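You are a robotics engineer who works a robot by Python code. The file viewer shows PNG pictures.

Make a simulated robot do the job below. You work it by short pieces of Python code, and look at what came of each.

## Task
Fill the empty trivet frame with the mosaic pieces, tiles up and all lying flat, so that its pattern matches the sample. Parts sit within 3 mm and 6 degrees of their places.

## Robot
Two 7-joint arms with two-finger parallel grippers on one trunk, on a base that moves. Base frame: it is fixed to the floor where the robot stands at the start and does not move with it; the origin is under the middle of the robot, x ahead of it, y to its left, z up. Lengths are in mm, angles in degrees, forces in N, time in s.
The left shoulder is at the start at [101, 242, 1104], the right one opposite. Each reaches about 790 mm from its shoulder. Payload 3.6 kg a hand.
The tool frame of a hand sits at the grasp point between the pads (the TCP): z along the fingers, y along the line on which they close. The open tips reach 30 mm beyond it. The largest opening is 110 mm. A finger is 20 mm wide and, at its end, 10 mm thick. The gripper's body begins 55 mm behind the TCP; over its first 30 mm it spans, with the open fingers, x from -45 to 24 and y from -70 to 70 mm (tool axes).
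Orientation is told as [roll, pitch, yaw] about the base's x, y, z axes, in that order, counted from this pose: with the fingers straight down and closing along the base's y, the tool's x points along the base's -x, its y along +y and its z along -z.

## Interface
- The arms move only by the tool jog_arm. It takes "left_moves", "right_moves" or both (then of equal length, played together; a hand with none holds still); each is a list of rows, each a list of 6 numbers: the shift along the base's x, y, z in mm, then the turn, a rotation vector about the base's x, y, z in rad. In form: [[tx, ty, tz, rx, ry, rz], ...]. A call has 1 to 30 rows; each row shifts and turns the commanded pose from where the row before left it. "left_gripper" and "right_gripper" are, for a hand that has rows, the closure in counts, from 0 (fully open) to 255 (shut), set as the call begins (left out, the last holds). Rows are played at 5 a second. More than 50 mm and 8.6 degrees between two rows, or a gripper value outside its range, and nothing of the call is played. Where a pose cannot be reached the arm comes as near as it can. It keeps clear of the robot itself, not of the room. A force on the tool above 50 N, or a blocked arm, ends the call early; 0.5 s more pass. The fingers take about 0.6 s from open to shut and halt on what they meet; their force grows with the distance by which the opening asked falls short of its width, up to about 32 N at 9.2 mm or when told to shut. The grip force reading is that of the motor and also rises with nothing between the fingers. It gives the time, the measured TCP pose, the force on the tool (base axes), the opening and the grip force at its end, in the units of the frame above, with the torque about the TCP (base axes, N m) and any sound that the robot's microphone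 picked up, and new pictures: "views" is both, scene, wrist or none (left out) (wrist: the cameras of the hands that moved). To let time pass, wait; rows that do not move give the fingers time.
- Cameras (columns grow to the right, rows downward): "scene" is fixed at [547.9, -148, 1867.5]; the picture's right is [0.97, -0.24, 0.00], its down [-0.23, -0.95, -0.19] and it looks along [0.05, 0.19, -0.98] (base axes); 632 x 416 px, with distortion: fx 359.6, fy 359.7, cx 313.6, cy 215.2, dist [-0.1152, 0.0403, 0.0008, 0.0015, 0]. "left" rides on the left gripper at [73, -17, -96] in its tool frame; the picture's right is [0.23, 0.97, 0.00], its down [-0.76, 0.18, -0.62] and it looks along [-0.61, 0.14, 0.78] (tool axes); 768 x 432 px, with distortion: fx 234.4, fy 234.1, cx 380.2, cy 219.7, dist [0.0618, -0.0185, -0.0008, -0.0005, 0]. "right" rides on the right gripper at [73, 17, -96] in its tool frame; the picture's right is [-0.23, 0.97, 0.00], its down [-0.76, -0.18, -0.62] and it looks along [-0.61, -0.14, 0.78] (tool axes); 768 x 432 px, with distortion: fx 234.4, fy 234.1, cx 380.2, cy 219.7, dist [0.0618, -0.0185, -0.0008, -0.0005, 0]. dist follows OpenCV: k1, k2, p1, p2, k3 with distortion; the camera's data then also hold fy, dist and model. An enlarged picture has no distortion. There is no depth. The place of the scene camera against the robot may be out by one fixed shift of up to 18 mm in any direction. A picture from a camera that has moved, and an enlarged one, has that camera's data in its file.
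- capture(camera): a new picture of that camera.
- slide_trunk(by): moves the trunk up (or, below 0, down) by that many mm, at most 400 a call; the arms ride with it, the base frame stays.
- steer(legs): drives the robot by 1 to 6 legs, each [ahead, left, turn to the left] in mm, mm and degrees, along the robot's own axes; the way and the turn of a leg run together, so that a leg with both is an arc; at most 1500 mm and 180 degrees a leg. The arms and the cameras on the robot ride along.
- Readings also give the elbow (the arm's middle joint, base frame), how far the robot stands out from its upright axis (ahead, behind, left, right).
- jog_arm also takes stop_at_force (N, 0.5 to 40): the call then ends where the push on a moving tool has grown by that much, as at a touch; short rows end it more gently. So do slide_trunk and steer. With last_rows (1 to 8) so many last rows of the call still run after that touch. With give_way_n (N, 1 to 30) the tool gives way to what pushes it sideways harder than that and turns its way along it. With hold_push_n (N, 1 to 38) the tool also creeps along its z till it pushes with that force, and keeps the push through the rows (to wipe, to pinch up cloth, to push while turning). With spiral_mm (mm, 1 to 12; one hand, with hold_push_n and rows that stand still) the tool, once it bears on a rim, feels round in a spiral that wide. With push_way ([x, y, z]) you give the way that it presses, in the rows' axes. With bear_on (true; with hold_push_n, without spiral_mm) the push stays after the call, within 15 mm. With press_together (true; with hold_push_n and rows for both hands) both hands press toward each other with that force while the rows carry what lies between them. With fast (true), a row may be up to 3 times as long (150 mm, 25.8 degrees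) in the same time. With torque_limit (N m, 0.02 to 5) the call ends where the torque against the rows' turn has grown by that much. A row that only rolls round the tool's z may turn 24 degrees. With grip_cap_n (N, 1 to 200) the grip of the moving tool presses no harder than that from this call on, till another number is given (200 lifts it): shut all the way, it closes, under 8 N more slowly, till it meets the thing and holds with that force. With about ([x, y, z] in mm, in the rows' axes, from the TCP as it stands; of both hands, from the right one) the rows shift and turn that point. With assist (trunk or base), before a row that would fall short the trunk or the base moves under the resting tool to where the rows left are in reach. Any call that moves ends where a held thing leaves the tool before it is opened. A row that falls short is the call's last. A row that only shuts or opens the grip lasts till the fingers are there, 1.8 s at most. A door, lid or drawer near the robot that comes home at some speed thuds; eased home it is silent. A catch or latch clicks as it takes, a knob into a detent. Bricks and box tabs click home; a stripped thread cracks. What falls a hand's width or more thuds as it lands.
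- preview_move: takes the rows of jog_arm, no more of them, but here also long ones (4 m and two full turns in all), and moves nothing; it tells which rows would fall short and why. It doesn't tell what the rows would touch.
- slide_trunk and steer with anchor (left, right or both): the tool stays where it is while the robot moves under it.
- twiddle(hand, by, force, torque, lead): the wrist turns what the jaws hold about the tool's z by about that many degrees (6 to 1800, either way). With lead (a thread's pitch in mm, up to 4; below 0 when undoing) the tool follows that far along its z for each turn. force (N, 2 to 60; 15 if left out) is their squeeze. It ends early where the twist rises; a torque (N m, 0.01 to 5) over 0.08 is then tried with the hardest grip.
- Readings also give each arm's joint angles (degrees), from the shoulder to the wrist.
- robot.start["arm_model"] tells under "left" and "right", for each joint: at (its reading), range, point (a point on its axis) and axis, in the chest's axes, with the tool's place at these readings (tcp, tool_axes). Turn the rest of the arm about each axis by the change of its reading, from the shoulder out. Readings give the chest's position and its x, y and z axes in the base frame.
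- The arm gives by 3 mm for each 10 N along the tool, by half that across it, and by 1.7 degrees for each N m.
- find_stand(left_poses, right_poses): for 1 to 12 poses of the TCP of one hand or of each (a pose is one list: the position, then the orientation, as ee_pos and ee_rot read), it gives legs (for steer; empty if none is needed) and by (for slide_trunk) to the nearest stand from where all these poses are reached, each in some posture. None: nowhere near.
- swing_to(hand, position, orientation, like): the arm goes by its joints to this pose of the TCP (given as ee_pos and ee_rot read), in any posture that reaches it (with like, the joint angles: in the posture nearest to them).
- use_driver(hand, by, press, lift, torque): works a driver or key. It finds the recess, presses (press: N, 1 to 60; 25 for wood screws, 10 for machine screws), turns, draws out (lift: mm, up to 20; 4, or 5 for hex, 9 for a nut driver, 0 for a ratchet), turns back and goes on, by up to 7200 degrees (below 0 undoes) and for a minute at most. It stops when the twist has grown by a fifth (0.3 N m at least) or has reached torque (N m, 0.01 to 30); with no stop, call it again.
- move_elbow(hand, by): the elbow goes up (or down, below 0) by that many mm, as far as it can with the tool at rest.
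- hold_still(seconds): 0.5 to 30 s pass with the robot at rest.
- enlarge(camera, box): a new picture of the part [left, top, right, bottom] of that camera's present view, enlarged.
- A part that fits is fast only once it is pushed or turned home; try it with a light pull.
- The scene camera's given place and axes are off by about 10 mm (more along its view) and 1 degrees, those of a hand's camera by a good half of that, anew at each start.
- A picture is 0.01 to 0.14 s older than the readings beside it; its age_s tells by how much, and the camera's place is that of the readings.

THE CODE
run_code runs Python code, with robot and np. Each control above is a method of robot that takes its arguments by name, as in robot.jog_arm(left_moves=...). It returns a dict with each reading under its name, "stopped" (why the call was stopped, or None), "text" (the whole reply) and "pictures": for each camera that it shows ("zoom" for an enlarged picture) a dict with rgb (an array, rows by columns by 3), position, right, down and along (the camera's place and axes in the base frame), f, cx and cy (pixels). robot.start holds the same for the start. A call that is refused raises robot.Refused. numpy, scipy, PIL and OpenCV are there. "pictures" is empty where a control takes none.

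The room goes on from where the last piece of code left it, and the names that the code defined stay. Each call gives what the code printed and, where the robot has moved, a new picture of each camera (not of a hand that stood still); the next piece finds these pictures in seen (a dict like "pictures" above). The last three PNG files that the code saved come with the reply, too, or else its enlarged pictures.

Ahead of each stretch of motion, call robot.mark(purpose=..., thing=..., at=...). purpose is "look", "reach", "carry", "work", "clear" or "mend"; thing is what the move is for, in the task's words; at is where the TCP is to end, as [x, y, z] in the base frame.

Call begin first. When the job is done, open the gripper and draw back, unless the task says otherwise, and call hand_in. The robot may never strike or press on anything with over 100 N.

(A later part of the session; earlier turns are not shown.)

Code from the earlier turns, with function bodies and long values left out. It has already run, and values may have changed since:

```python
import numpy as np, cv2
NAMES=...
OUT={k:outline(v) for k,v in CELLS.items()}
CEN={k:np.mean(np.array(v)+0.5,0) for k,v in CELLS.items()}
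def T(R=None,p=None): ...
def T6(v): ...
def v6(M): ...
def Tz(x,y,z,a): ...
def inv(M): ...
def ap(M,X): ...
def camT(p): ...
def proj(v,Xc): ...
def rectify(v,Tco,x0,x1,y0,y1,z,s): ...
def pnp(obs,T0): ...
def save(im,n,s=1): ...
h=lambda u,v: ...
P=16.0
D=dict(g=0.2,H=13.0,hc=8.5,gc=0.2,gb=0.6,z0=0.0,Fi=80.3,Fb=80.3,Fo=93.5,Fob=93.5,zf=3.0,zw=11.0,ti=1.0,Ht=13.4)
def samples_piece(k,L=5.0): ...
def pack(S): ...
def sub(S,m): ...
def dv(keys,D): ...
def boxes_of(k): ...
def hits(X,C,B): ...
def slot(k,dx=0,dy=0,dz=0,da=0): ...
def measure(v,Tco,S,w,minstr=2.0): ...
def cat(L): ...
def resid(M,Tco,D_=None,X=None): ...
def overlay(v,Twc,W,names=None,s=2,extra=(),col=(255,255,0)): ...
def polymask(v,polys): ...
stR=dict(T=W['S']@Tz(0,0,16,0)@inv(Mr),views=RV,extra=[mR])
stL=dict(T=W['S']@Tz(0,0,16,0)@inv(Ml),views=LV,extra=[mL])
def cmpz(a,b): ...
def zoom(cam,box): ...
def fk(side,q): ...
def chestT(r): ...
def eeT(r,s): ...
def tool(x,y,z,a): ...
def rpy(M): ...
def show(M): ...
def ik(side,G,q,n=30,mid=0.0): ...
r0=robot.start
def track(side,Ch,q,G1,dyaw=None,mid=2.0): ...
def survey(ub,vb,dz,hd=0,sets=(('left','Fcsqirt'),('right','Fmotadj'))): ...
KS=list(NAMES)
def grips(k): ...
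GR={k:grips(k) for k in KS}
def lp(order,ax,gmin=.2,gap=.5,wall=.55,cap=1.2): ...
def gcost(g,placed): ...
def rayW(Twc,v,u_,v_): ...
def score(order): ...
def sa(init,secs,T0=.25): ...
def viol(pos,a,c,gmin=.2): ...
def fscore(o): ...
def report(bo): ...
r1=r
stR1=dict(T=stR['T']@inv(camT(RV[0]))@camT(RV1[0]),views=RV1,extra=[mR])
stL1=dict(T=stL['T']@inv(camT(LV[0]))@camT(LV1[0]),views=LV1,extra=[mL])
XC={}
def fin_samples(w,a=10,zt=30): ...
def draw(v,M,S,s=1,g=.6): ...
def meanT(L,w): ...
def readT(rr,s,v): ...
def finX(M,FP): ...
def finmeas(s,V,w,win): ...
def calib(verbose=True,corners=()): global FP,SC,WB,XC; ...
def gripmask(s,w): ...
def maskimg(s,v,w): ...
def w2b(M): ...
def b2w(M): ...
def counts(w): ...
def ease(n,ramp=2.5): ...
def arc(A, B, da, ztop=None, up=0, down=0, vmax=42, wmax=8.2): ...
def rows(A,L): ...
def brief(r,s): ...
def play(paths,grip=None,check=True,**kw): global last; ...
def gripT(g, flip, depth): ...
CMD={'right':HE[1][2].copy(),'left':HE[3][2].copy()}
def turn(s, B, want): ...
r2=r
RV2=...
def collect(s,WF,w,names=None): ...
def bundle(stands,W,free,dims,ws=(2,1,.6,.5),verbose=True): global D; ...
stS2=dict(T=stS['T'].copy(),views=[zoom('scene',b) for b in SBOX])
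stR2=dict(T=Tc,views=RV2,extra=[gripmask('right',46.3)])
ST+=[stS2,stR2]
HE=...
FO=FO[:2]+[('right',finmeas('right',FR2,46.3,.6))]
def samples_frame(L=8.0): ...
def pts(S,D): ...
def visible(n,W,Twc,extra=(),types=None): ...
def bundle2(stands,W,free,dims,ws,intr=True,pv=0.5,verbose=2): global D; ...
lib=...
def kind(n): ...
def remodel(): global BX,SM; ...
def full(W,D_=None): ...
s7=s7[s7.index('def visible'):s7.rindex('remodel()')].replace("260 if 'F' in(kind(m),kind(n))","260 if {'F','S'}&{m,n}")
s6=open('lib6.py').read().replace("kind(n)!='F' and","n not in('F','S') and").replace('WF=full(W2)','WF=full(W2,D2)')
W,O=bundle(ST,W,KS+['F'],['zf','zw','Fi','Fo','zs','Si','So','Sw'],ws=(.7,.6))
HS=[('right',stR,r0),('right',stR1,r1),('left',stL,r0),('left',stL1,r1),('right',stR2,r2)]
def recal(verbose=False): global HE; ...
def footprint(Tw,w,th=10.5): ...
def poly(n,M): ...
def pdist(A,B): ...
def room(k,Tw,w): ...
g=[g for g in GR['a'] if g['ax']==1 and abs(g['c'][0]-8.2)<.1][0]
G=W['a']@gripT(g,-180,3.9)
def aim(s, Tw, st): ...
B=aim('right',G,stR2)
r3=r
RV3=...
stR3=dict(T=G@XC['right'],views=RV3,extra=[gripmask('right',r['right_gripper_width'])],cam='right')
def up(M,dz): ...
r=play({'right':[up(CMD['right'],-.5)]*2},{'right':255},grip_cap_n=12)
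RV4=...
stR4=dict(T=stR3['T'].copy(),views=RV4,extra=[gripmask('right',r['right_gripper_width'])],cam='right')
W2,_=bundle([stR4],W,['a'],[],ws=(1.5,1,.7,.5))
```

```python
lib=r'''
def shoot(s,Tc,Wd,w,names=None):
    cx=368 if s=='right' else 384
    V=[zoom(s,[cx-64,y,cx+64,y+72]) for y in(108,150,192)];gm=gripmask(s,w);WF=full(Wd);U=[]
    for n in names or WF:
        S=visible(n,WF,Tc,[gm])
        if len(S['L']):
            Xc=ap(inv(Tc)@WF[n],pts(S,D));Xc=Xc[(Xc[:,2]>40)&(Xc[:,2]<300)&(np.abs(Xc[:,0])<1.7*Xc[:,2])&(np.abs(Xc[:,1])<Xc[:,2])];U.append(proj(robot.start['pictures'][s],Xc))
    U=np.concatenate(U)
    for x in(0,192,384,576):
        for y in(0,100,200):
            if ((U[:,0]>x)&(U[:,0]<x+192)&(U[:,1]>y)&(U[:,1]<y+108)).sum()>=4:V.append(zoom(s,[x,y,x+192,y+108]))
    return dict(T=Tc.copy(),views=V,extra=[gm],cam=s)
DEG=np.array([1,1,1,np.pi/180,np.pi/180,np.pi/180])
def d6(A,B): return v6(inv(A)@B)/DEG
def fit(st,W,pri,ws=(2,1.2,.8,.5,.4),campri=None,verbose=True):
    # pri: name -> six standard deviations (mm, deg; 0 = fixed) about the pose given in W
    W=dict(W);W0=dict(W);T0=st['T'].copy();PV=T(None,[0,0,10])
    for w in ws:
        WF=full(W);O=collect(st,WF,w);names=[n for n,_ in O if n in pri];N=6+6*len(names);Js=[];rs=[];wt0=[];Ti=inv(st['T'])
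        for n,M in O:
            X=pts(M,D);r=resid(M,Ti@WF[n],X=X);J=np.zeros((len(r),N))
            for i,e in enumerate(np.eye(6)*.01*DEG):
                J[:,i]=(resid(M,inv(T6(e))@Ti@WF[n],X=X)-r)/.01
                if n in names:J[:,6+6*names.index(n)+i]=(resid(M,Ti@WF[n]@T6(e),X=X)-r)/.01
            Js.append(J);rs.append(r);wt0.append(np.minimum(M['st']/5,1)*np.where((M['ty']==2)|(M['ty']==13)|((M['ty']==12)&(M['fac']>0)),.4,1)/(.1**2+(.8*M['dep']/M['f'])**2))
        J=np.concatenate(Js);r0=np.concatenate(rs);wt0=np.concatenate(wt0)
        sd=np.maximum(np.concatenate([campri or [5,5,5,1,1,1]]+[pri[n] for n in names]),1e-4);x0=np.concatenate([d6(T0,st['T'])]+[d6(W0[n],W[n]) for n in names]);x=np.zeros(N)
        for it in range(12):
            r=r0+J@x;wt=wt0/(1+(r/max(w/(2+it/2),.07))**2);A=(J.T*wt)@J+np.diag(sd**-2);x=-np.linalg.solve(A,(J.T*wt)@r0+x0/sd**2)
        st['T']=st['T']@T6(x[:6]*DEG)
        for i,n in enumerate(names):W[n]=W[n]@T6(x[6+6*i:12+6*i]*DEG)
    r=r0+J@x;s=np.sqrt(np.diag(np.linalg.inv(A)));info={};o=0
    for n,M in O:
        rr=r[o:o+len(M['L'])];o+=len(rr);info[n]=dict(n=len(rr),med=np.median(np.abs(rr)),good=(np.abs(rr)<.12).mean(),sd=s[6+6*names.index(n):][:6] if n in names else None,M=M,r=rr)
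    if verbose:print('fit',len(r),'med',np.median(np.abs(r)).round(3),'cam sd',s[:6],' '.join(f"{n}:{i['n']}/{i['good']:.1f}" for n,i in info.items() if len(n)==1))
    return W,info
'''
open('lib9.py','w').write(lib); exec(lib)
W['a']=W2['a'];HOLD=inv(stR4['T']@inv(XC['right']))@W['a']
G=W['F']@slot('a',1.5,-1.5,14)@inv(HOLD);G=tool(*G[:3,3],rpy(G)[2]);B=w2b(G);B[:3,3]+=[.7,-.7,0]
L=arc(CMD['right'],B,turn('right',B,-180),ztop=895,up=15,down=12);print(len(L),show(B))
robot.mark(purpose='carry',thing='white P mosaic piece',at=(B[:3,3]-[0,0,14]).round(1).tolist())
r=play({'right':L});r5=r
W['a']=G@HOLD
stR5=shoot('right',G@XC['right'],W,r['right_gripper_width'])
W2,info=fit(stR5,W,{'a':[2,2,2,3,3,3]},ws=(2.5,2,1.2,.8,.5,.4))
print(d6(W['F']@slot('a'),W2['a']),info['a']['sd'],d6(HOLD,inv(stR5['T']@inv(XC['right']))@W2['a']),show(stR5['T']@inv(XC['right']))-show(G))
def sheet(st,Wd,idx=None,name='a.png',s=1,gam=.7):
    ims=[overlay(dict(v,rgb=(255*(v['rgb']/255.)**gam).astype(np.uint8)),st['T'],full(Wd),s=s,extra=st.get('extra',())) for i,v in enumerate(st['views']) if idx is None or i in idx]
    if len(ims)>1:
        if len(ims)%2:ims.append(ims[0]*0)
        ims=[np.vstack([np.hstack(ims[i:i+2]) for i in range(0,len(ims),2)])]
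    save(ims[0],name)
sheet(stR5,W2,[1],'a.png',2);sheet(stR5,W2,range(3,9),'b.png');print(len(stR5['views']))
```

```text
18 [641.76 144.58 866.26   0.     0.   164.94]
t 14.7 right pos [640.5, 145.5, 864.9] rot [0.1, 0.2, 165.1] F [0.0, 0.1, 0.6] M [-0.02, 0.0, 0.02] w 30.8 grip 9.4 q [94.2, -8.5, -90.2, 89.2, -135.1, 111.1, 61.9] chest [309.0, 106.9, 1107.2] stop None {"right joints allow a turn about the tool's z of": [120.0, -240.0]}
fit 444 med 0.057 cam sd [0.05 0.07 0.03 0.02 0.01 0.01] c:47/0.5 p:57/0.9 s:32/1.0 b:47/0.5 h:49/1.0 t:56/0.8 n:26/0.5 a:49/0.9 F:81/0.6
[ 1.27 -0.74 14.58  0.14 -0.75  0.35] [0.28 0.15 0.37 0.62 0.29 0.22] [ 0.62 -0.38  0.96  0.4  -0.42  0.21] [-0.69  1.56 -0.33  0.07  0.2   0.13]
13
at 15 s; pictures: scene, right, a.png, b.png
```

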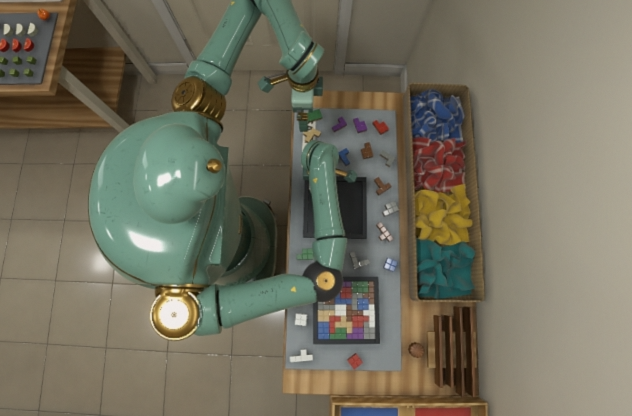

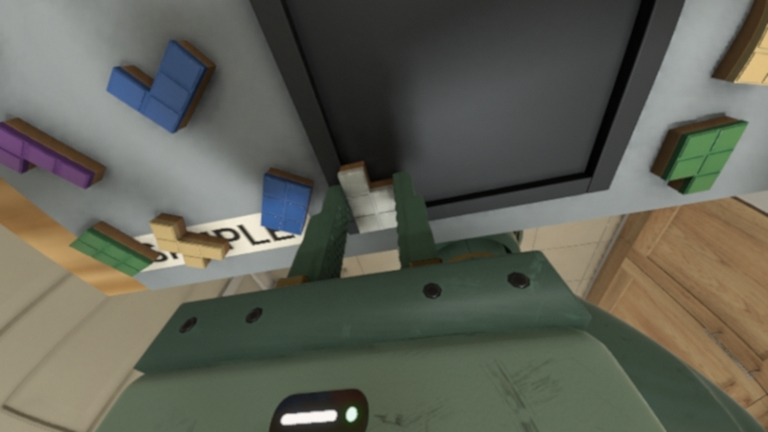

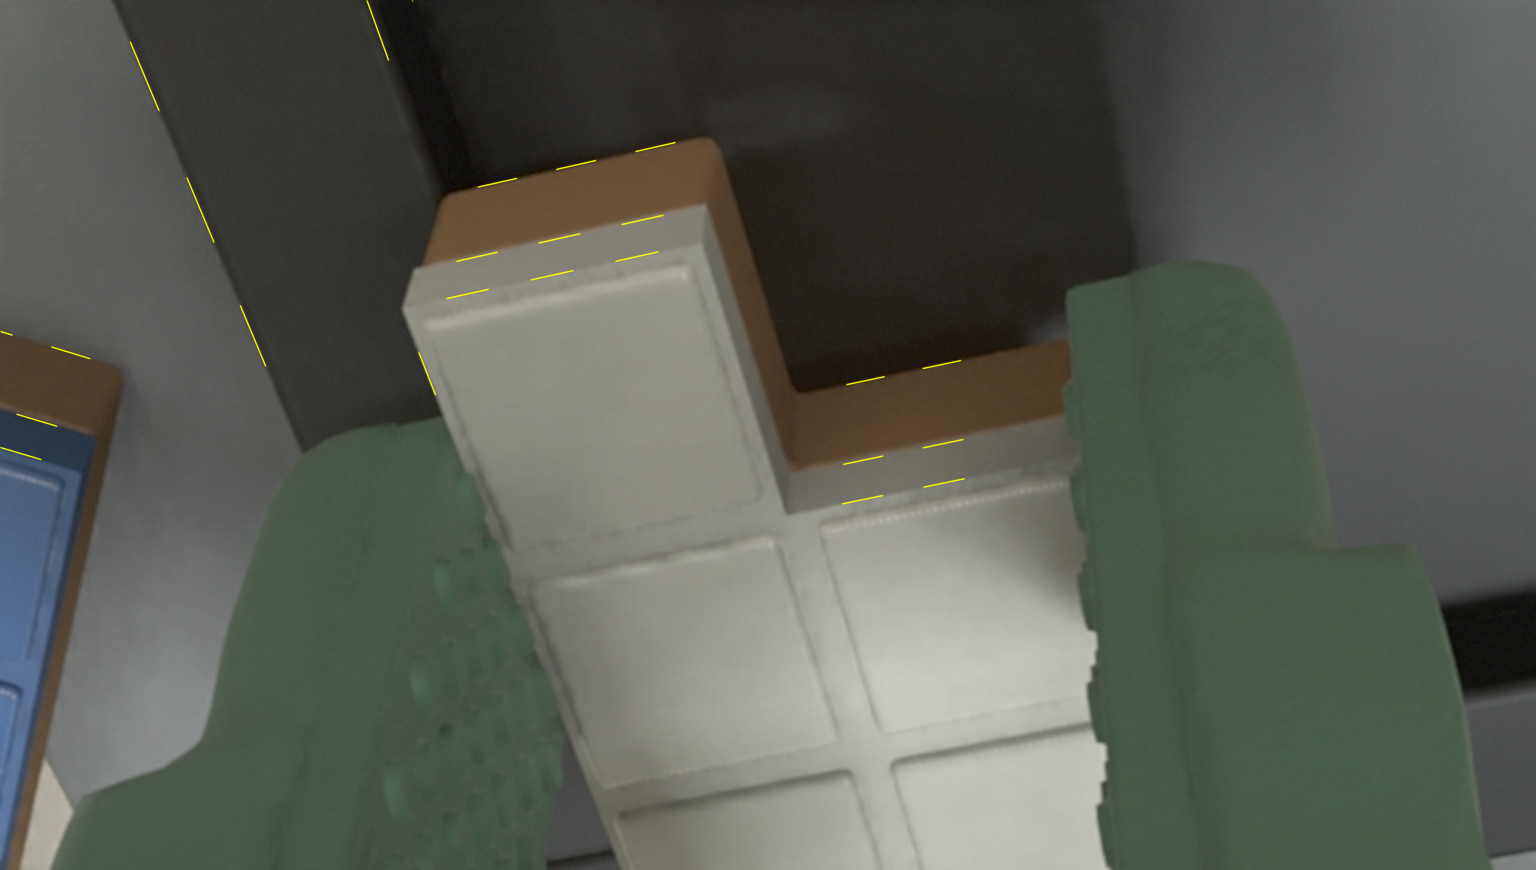

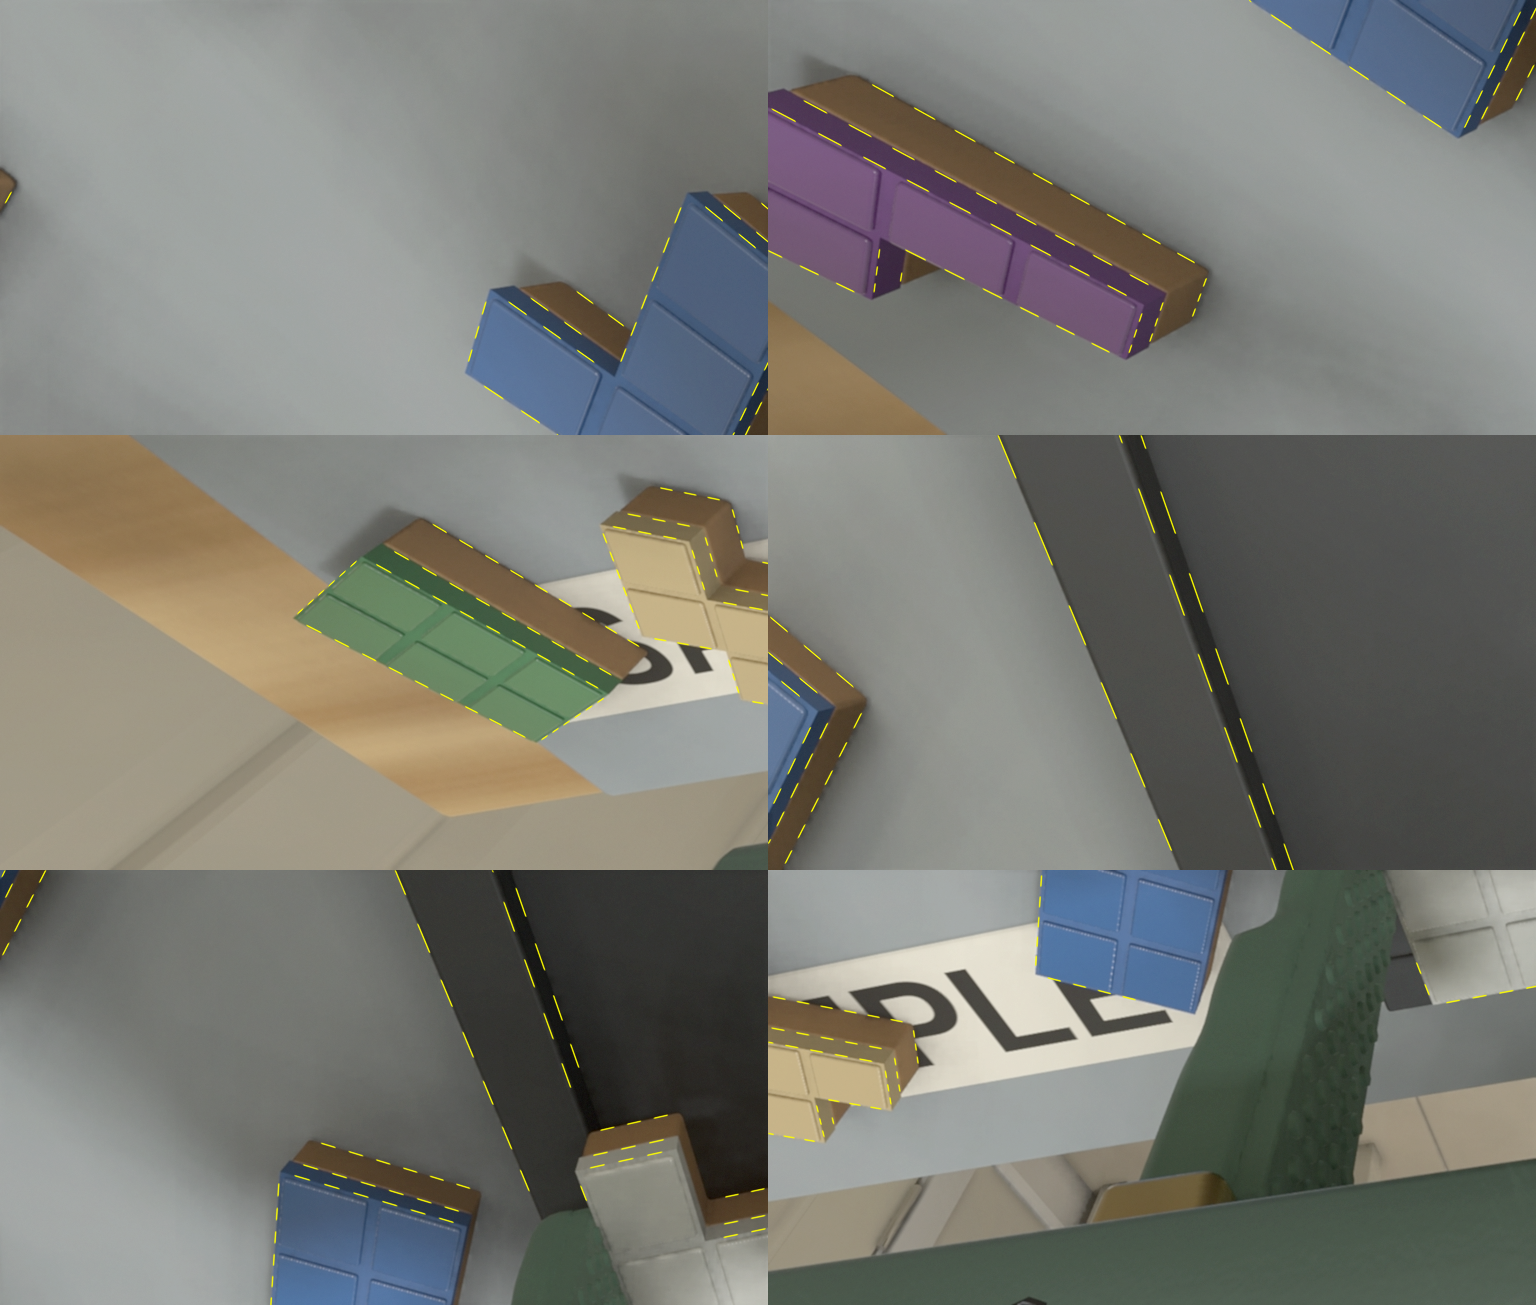

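```python
s7=s7.replace("(fac>0.2)|(fac<0.0),fac>0.2)","(fac>fm)|(fac<0.0),fac>fm)").replace("    top=np.isin","    fm=np.where((S['ty']<10)&(np.linalg.norm(e,axis=1)<200),.11,.2)\n    top=np.isin");exec(s7)
stR5['skip']={'a'};stR3['skip']={'a'};stR2['skip']={'a'};stS2['skip']={'a'}
ST+=[stR3,stR5];W['a']=W2['a']
W,O=bundle(ST,W,[k for k in KS if k!='a']+['F'],['zf','zw','Fi','Fo','zs','H','hc','g','gb'],ws=(.8,.6,.5),verbose=2)
HS.append(('right',stR5,r5));recal(True)
def fres(O,STs,W):
  for si,n,M in O:
    if n=='F':
        r=resid(M,inv(STs[si]['T'])@W[n]);o=[];D2=dict(D);D2['Fi']+=.1;D2['Fo']+=.1;r=-r/((resid(M,inv(STs[si]['T'])@W[n],D2)-r)/.1)
        for ty in(10,11,12,13):
            for nm,a in zip('ENWS',((1,0),(0,1),(-1,0),(0,-1))):
                m=(M['ty']==ty)&(M['n']@a>.9)
                if m.sum()>3:o.append(f"{ty}{nm} f{M['fac'][m].mean():.1f} {np.median(r[m]):+.2f}")
        print(si,' | '.join(o))
fres(O,ST,W)
z=zoom('right',[305,160,433,232]);save(np.dstack([z['rgb'].mean(2),RV4[1]['rgb'].mean(2)*1.5,RV4[1]['rgb'].mean(2)*1.5]).clip(0,255),'a.png',2)
sheet(stR5,W,range(9,13),'b.png')
z=zoom('right',[510,140,638,212]);save(overlay(dict(z,rgb=(255*(z['rgb']/255.)**.55).astype(np.uint8)),stR5['T'],W,['F']),'c.png')
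```

```text
0.8 11805 0.075 {'zf': 4.29, 'zw': 13.28, 'Fi': 80.8, 'Fo': 94.13, 'zs': 5.08, 'H': 13.01, 'hc': 9.02, 'g': 0.25, 'gb': 0.41}
0.6 11806 0.071 {'zf': 4.33, 'zw': 13.27, 'Fi': 80.81, 'Fo': 94.15, 'zs': 5.06, 'H': 13.01, 'hc': 9.04, 'g': 0.26, 'gb': 0.42}
0.5 11802 0.068 {'zf': 4.34, 'zw': 13.27, 'Fi': 80.8, 'Fo': 94.15, 'zs': 5.05, 'H': 13.02, 'hc': 9.07, 'g': 0.26, 'gb': 0.43}
left [ 73.68 -20.   -99.64] [ 0.72 -0.61  0.47]
right [  77.14   23.79 -100.42] [ 0.03  0.19 -0.26]
WB [-3.78  7.3   8.33  0.11] scale 1.0026 {'a': np.float64(9.758408012223104), 'tp': np.float64(-0.010554115265675922), 'dl': np.float64(0.6786843454686476)} 
sd [0.18 0.17 0.3  0.09 0.1  0.1  0.13 0.13 0.33 0.06 0.08 0.08 0.29 0.25 0.44 0.05 0.08 0.09 0.14 0.1 ]
right [-0.44  0.    0.06  0.05 -0.   -0.02]
right [ 0.18 -0.1  -0.49  0.02  0.   -0.06]
left [-0.11 -0.31  0.07  0.02 -0.01 -0.06]
left [-0.73  0.06 -0.02  0.06 -0.   -0.02]
right [ 0.46  0.23 -0.01 -0.02  0.    0.09]
right [ 0.34  0.25 -0.28 -0.06  0.06 -0.08]
right [ 0.21 -0.13  0.74 -0.01 -0.08  0.01]
right 40 0.04
left 31 0.081
right 13 0.219
right 13 0.02
0 10N f0.3 -0.17 | 10S f-0.2 +0.18 | 11N f0.3 -0.04 | 12E f-0.1 +0.03 | 12N f-0.3 +0.12 | 12W f-0.0 -0.13
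1 10E f0.7 -0.44 | 10W f-0.5 -0.11 | 10S f-0.3 -0.08 | 11E f0.7 +0.23 | 12W f0.5 -0.58 | 12S f0.3 -0.00 | 13W f0.5 -0.41 | 13S f0.3 -0.43
2 12W f0.7 -0.62 | 12S f-0.4 -0.24 | 13W f0.7 -0.48
3 10E f0.5 -0.39 | 10N f0.5 -0.19 | 10W f-0.1 +0.00 | 10S f-0.1 +0.06 | 11E f0.5 -0.04 | 11N f0.5 +0.06 | 12E f-0.5 -0.03 | 12N f-0.5 +0.04
4 10E f0.6 -0.30 | 10N f-0.3 +0.02 | 10W f-0.2 -0.00 | 10S f0.6 -0.07 | 11E f0.6 -0.01 | 11S f0.6 -0.00 | 12E f-0.6 +0.02 | 12N f0.3 +0.20 | 12W f0.2 +0.06 | 12S f-0.7 -0.02 | 13N f0.3 -0.10 | 13W f0.2 -0.26
5 10N f0.3 -0.17 | 10S f-0.2 +0.19 | 11N f0.3 -0.04 | 12E f-0.1 +0.02 | 12N f-0.3 +0.13 | 12W f-0.0 -0.10
8 10N f0.3 +0.04 | 10W f0.6 +0.06 | 10S f0.6 +0.16 | 11N f0.3 -0.19 | 12N f-0.4 +0.00 | 12W f-0.6 +0.04 | 12S f-0.7 +0.01
at 15 s; pictures: a.png, b.png, c.png
```

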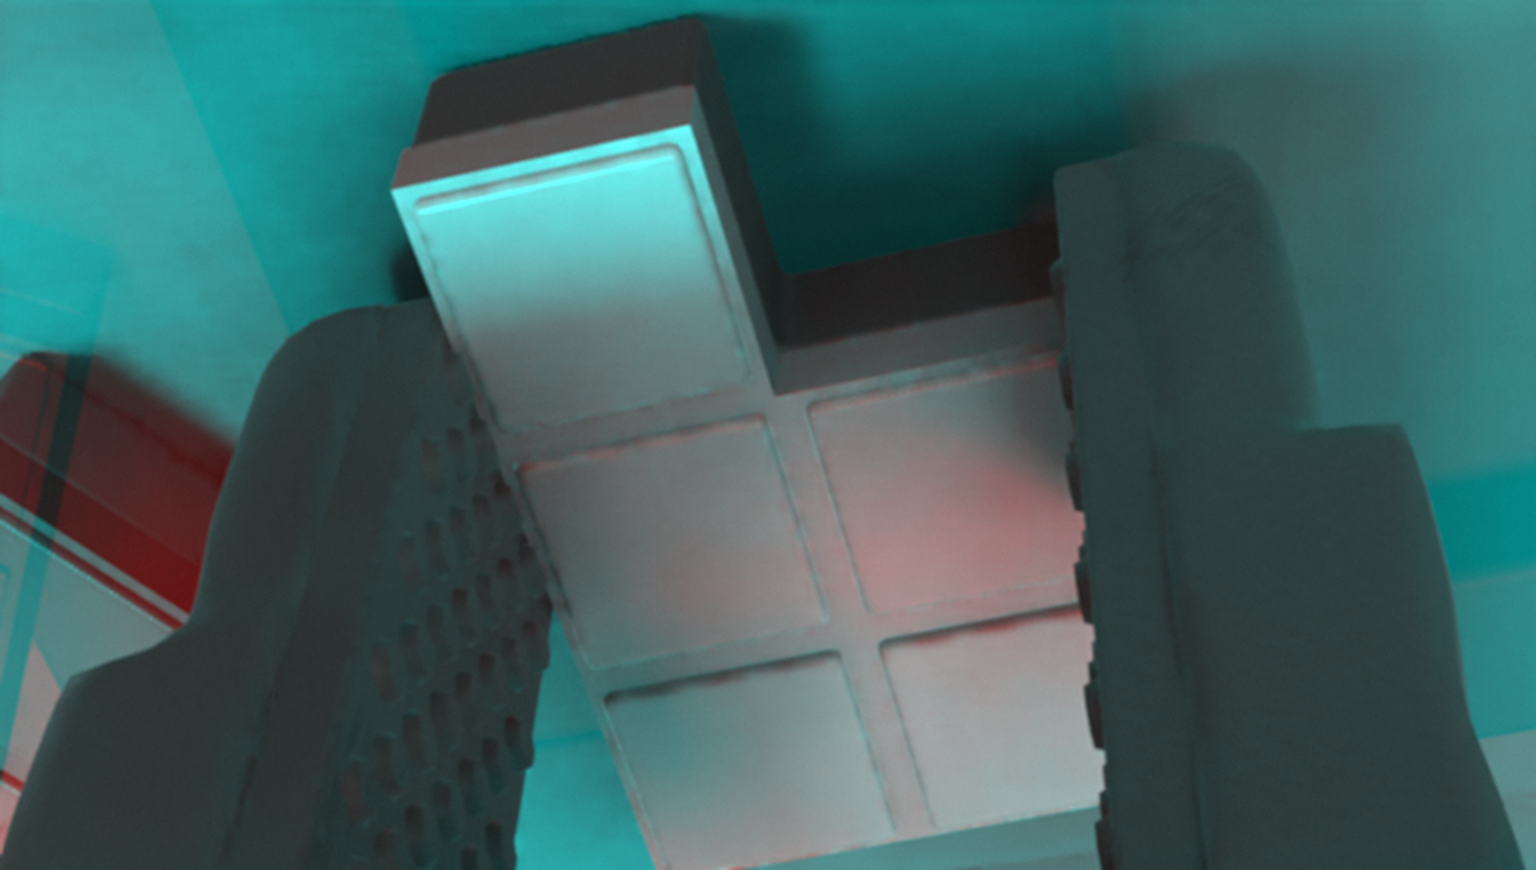

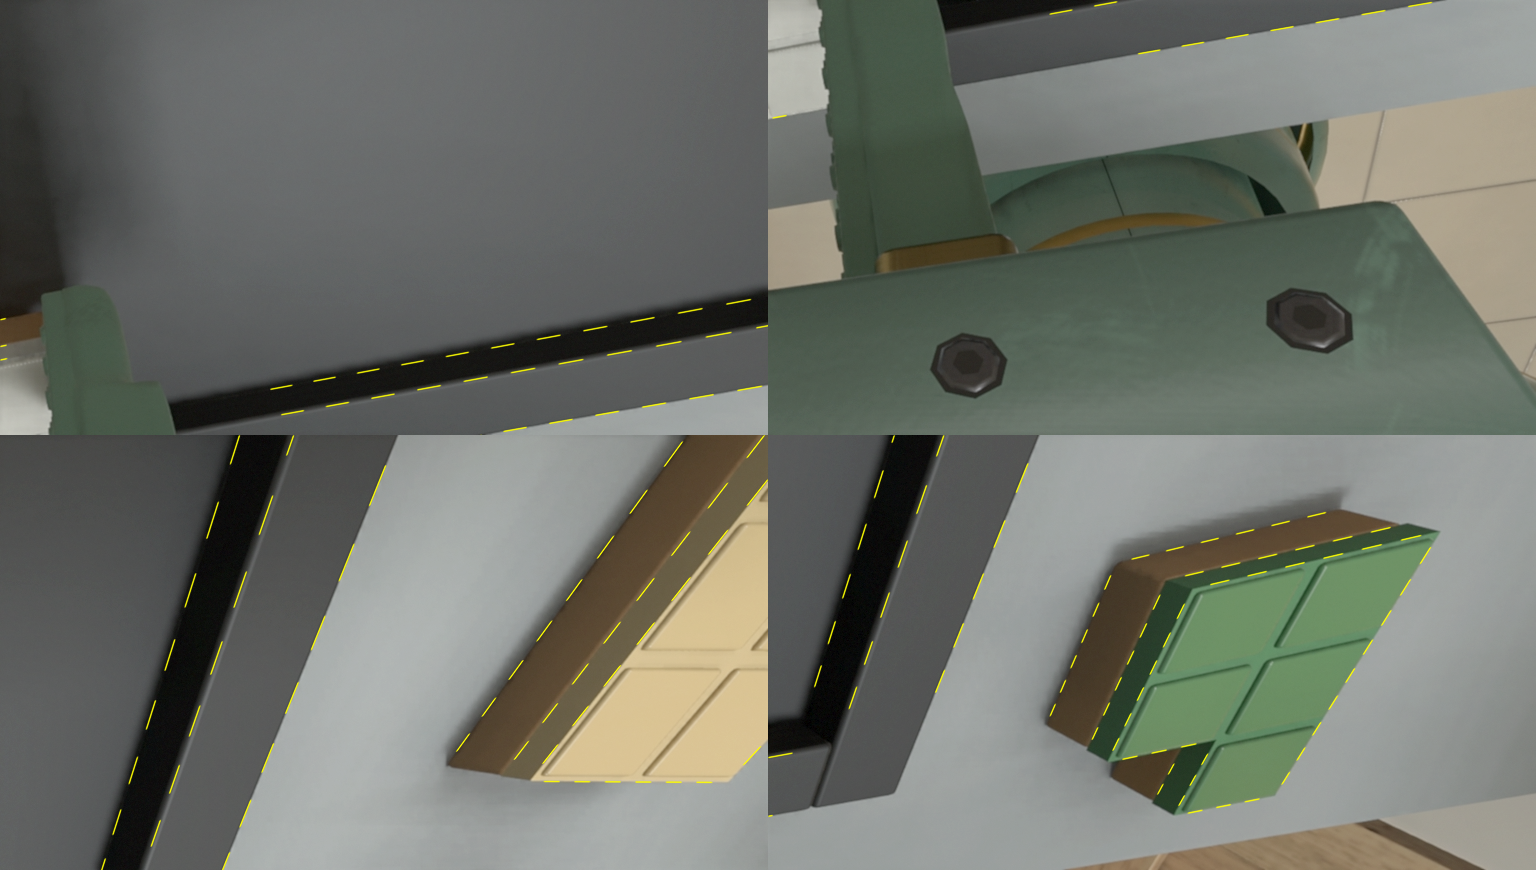

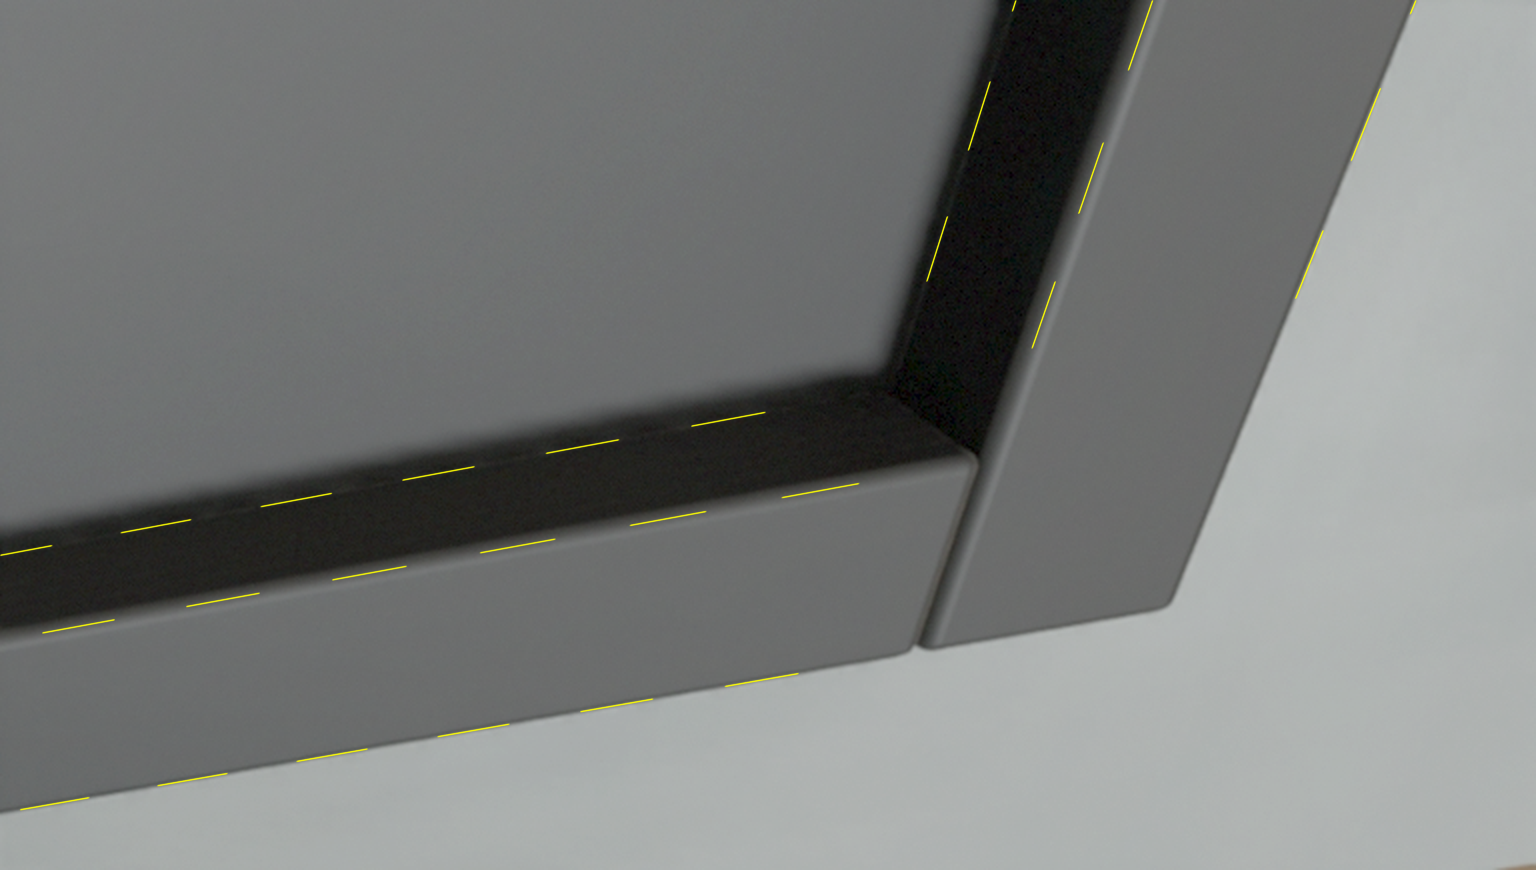

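```python
s7=s7.replace("    S=dict(S);S['fac']","    ok&=~(np.isin(S['ty'],(11,13))|((S['ty']==12)&(fac>0)))\n    S=dict(S);S['fac']");exec(s7)
D['om']=-.6
W,O=bundle(ST,W,[k for k in KS if k!='a']+['F'],['zw','Fi','Fo','zs','H','hc','g','gb','om','Sw','So','Si'],ws=(1,.8,.8,.6,.5),verbose=2)
fres(O,ST,W)
ST2=[s for s in ST if s['cam']!='scene']
W,O=bundle(ST2,W,[k for k in KS if k!='a']+['F'],['zw','Fi','Fo','zs','H','hc','g','gb','om','Sw','So','Si'],ws=(.8,.6,.5),verbose=2)
fres(O,ST2,W);recal(True)
```

```text
1 11371 0.077 {'zw': 13.38, 'Fi': 80.84, 'Fo': 94.14, 'zs': 5.08, 'H': 13.06, 'hc': 9.07, 'g': 0.25, 'gb': 0.44, 'om': -0.21, 'Sw': 13.96, 'So': 93.89, 'Si': 80.56}
0.8 11313 0.073 {'zw': 13.38, 'Fi': 80.85, 'Fo': 94.13, 'zs': 5.08, 'H': 13.06, 'hc': 9.07, 'g': 0.25, 'gb': 0.44, 'om': -0.23, 'Sw': 14.0, 'So': 93.86, 'Si': 80.59}
0.8 11314 0.073 {'zw': 13.38, 'Fi': 80.85, 'Fo': 94.13, 'zs': 5.08, 'H': 13.06, 'hc': 9.07, 'g': 0.25, 'gb': 0.44, 'om': -0.23, 'Sw': 14.01, 'So': 93.86, 'Si': 80.59}
0.6 11334 0.068 {'zw': 13.39, 'Fi': 80.84, 'Fo': 94.11, 'zs': 5.07, 'H': 13.05, 'hc': 9.08, 'g': 0.26, 'gb': 0.44, 'om': -0.24, 'Sw': 13.97, 'So': 93.85, 'Si': 80.58}
0.5 11329 0.065 {'zw': 13.39, 'Fi': 80.84, 'Fo': 94.09, 'zs': 5.05, 'H': 13.05, 'hc': 9.09, 'g': 0.26, 'gb': 0.44, 'om': -0.24, 'Sw': 13.95, 'So': 93.85, 'Si': 80.58}
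0 10N f0.3 -0.19 | 10S f-0.2 +0.17 | 12E f-0.1 +0.06 | 12N f-0.3 +0.13 | 12W f-0.0 -0.06
1 10E f0.7 -0.32 | 10W f-0.5 -0.07 | 10S f-0.3 -0.08
2 12S f-0.4 -0.19
3 10E f0.5 -0.37 | 10N f0.5 -0.17 | 10W f-0.1 -0.01 | 10S f-0.1 +0.03 | 12E f-0.5 -0.04 | 12N f-0.5 +0.03
4 10E f0.6 -0.25 | 10N f-0.3 +0.00 | 10W f-0.2 -0.01 | 10S f0.6 -0.00 | 12E f-0.6 -0.02 | 12S f-0.7 -0.04
5 10N f0.3 -0.18 | 10S f-0.2 +0.17 | 12E f-0.1 +0.05 | 12N f-0.3 +0.14 | 12W f-0.0 -0.04
8 10N f0.3 +0.01 | 10W f0.6 +0.14 | 10S f0.6 +0.27 | 12N f-0.4 -0.00 | 12W f-0.6 +0.03 | 12S f-0.7 +0.01
0.8 6932 0.064 {'zw': 13.45, 'Fi': 80.82, 'Fo': 94.08, 'zs': 5.05, 'H': 13.07, 'hc': 9.07, 'g': 0.25, 'gb': 0.44, 'om': -0.2, 'Sw': 14.05, 'So': 93.74, 'Si': 80.59}
0.6 6938 0.059 {'zw': 13.44, 'Fi': 80.82, 'Fo': 94.09, 'zs': 5.04, 'H': 13.06, 'hc': 9.07, 'g': 0.26, 'gb': 0.44, 'om': -0.19, 'Sw': 14.01, 'So': 93.77, 'Si': 80.57}
0.5 6938 0.054 {'zw': 13.45, 'Fi': 80.82, 'Fo': 94.08, 'zs': 5.04, 'H': 13.06, 'hc': 9.09, 'g': 0.26, 'gb': 0.44, 'om': -0.19, 'Sw': 13.99, 'So': 93.79, 'Si': 80.56}
0 10E f0.7 -0.34 | 10W f-0.5 -0.04 | 10S f-0.3 -0.03
1 12S f-0.4 -0.16
2 10E f0.5 -0.33 | 10N f0.5 -0.20 | 10W f-0.1 -0.02 | 10S f-0.1 +0.07 | 12E f-0.5 +0.02 | 12N f-0.5 +0.03
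3 10E f0.6 -0.24 | 10N f-0.3 +0.02 | 10W f-0.2 -0.01 | 10S f0.6 -0.02 | 12E f-0.6 +0.02 | 12S f-0.7 -0.02
6 10N f0.3 +0.00 | 10W f0.6 +0.06 | 10S f0.6 +0.23 | 12N f-0.4 +0.01 | 12W f-0.6 -0.01 | 12S f-0.7 +0.01
left [ 73.7  -20.04 -99.63] [ 0.71 -0.62  0.46]
right [  77.15   23.82 -100.41] [ 0.04  0.18 -0.25]
WB [-3.71  7.26  8.33  0.11] scale 1.0025 {'a': np.float64(9.75731846456271), 'tp': np.float64(-0.007834133638461567), 'dl': np.float64(0.681619506643017)} 
sd [0.18 0.17 0.3  0.09 0.11 0.1  0.13 0.13 0.33 0.06 0.08 0.08 0.29 0.26 0.44 0.05 0.08 0.09 0.14 0.1 ]
right [-0.48  0.1   0.08  0.05 -0.01 -0.02]
right [ 0.22 -0.1  -0.47  0.03  0.   -0.06]
left [-0.24 -0.46  0.11  0.03 -0.02 -0.05]
left [-0.67  0.01  0.04  0.06  0.01 -0.03]
right [ 0.47  0.33 -0.07 -0.07  0.03  0.1 ]
right [ 0.34  0.25 -0.4  -0.    0.06 -0.08]
right [ 0.29 -0.15  0.77 -0.03 -0.09  0.  ]
right 40 0.041
left 31 0.083
right 13 0.219
right 13 0.02
at 15 s; pictures: none, as the robot has not moved
```

```python
s7=s7.replace("((S['ty']==12)&(fac>0)))","((S['ty']>=10)&(fac>0)))");exec(s7)
D['zf']=4.5;remodel()
FLAT=[3,3,0,0,0,3]
W4=dict(W);W4['a']=stR4['T']@inv(XC['right'])@HOLD
W4,info=fit(stR4,W4,{'a':FLAT},ws=(.8,.5,.4));HC=inv(stR4['T'])@W4['a']   # held piece in the camera frame
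print(show(inv(XC['right']@HC)),info['a']['sd'])
stR5['skip']=set();W['a']=stR5['T']@HC
W,info=fit(stR5,W,{'a':[.1,.1,.1,.1,.1,.2],'F':[.2,.2,0,0,0,.1]},ws=(.8,.5,.4));stR5['skip']={'a'}
print(d6(HC,inv(stR5['T'])@W['a']));HC=inv(stR5['T'])@W['a']
off=lambda k:d6(W['F']@slot(k),W[k]);print(off('a'))
def pc(s,k,st,*o): return aim(s,W['F']@slot(k,*o)@inv(XC[s]@HC),st)
L=[pc('right','a',stR5,*o) for o in((.8,-.7,11),(.6,-.6,7),(0,0,3.5),(-.7,.7,1.5),(-.75,.75,1.0))]
print(np.array(rows(CMD['right'],L))/DEG)
r=play({'right':L},stop_at_force=4);r6=r
W['a']=W['F']@slot('a',-.75,.75,1.0)
stR6=shoot('right',W['a']@inv(HC),W,r['right_gripper_width'])
W,info=fit(stR6,W,{'a':[1,1,.3,.1,.1,.5],'F':[.2,.2,0,0,0,.1]},ws=(1.2,.8,.5,.4))
print(off('a'),d6(W['F']@slot('a'),stR6['T']@HC))
sheet(stR6,W,[1],'a.png',2);sheet(stR6,W,[2],'b.png',2)
```

```text
fit 210 med 0.021 cam sd [0.08 0.22 0.11 0.09 0.04 0.03] S:22/0.7 f:18/1.0 a:51/0.8
[  8.74  -1.65  39.17  -0.18  -0.1  179.41] [0.07 0.1  0.   0.   0.   0.22]
fit 436 med 0.041 cam sd [0.06 0.07 0.03 0.02 0.01 0.01] c:47/0.7 p:62/1.0 s:42/1.0 b:47/0.9 h:49/1.0 t:56/1.0 n:26/0.8 a:71/0.9 F:36/1.0
[ 0.04  0.01  0.03 -0.01  0.03 -0.05]
[ 0.77 -0.61 13.69 -0.31 -0.32  0.44]
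[[ 0.14 -0.41 -2.76  0.38  0.23 -0.44]
 [-0.17  0.15 -4.01  0.    0.    0.  ]
 [-0.43  0.74 -3.51  0.    0.    0.  ]
 [-0.5   0.86 -2.    0.    0.    0.  ]
 [-0.04  0.06 -0.5   0.    0.    0.  ]]
t 16.0 right pos [639.3, 147.2, 853.5] rot [-0.4, -0.3, 164.6] F [1.5, 0.6, -1.3] M [0.0, 0.01, -0.02] w 30.8 grip 9.7 q [92.5, -8.2, -90.8, 89.2, -135.7, 109.7, 62.7] chest [309.1, 106.8, 1107.2] stop None {"right joints allow a turn about the tool's z of": [120.0, -240.0]}
fit 409 med 0.042 cam sd [0.07 0.07 0.02 0.02 0.01 0.01] c:48/0.5 p:59/0.9 s:39/1.0 b:40/0.7 h:55/1.0 t:52/0.8 n:12/0.9 a:71/0.8 F:33/1.0
[-0.85 -0.58  1.17 -0.01 -0.01 -0.24] [-0.66 -0.71  1.77  0.17  0.22 -0.05]
at 16 s; pictures: scene, right, a.png, b.png
```

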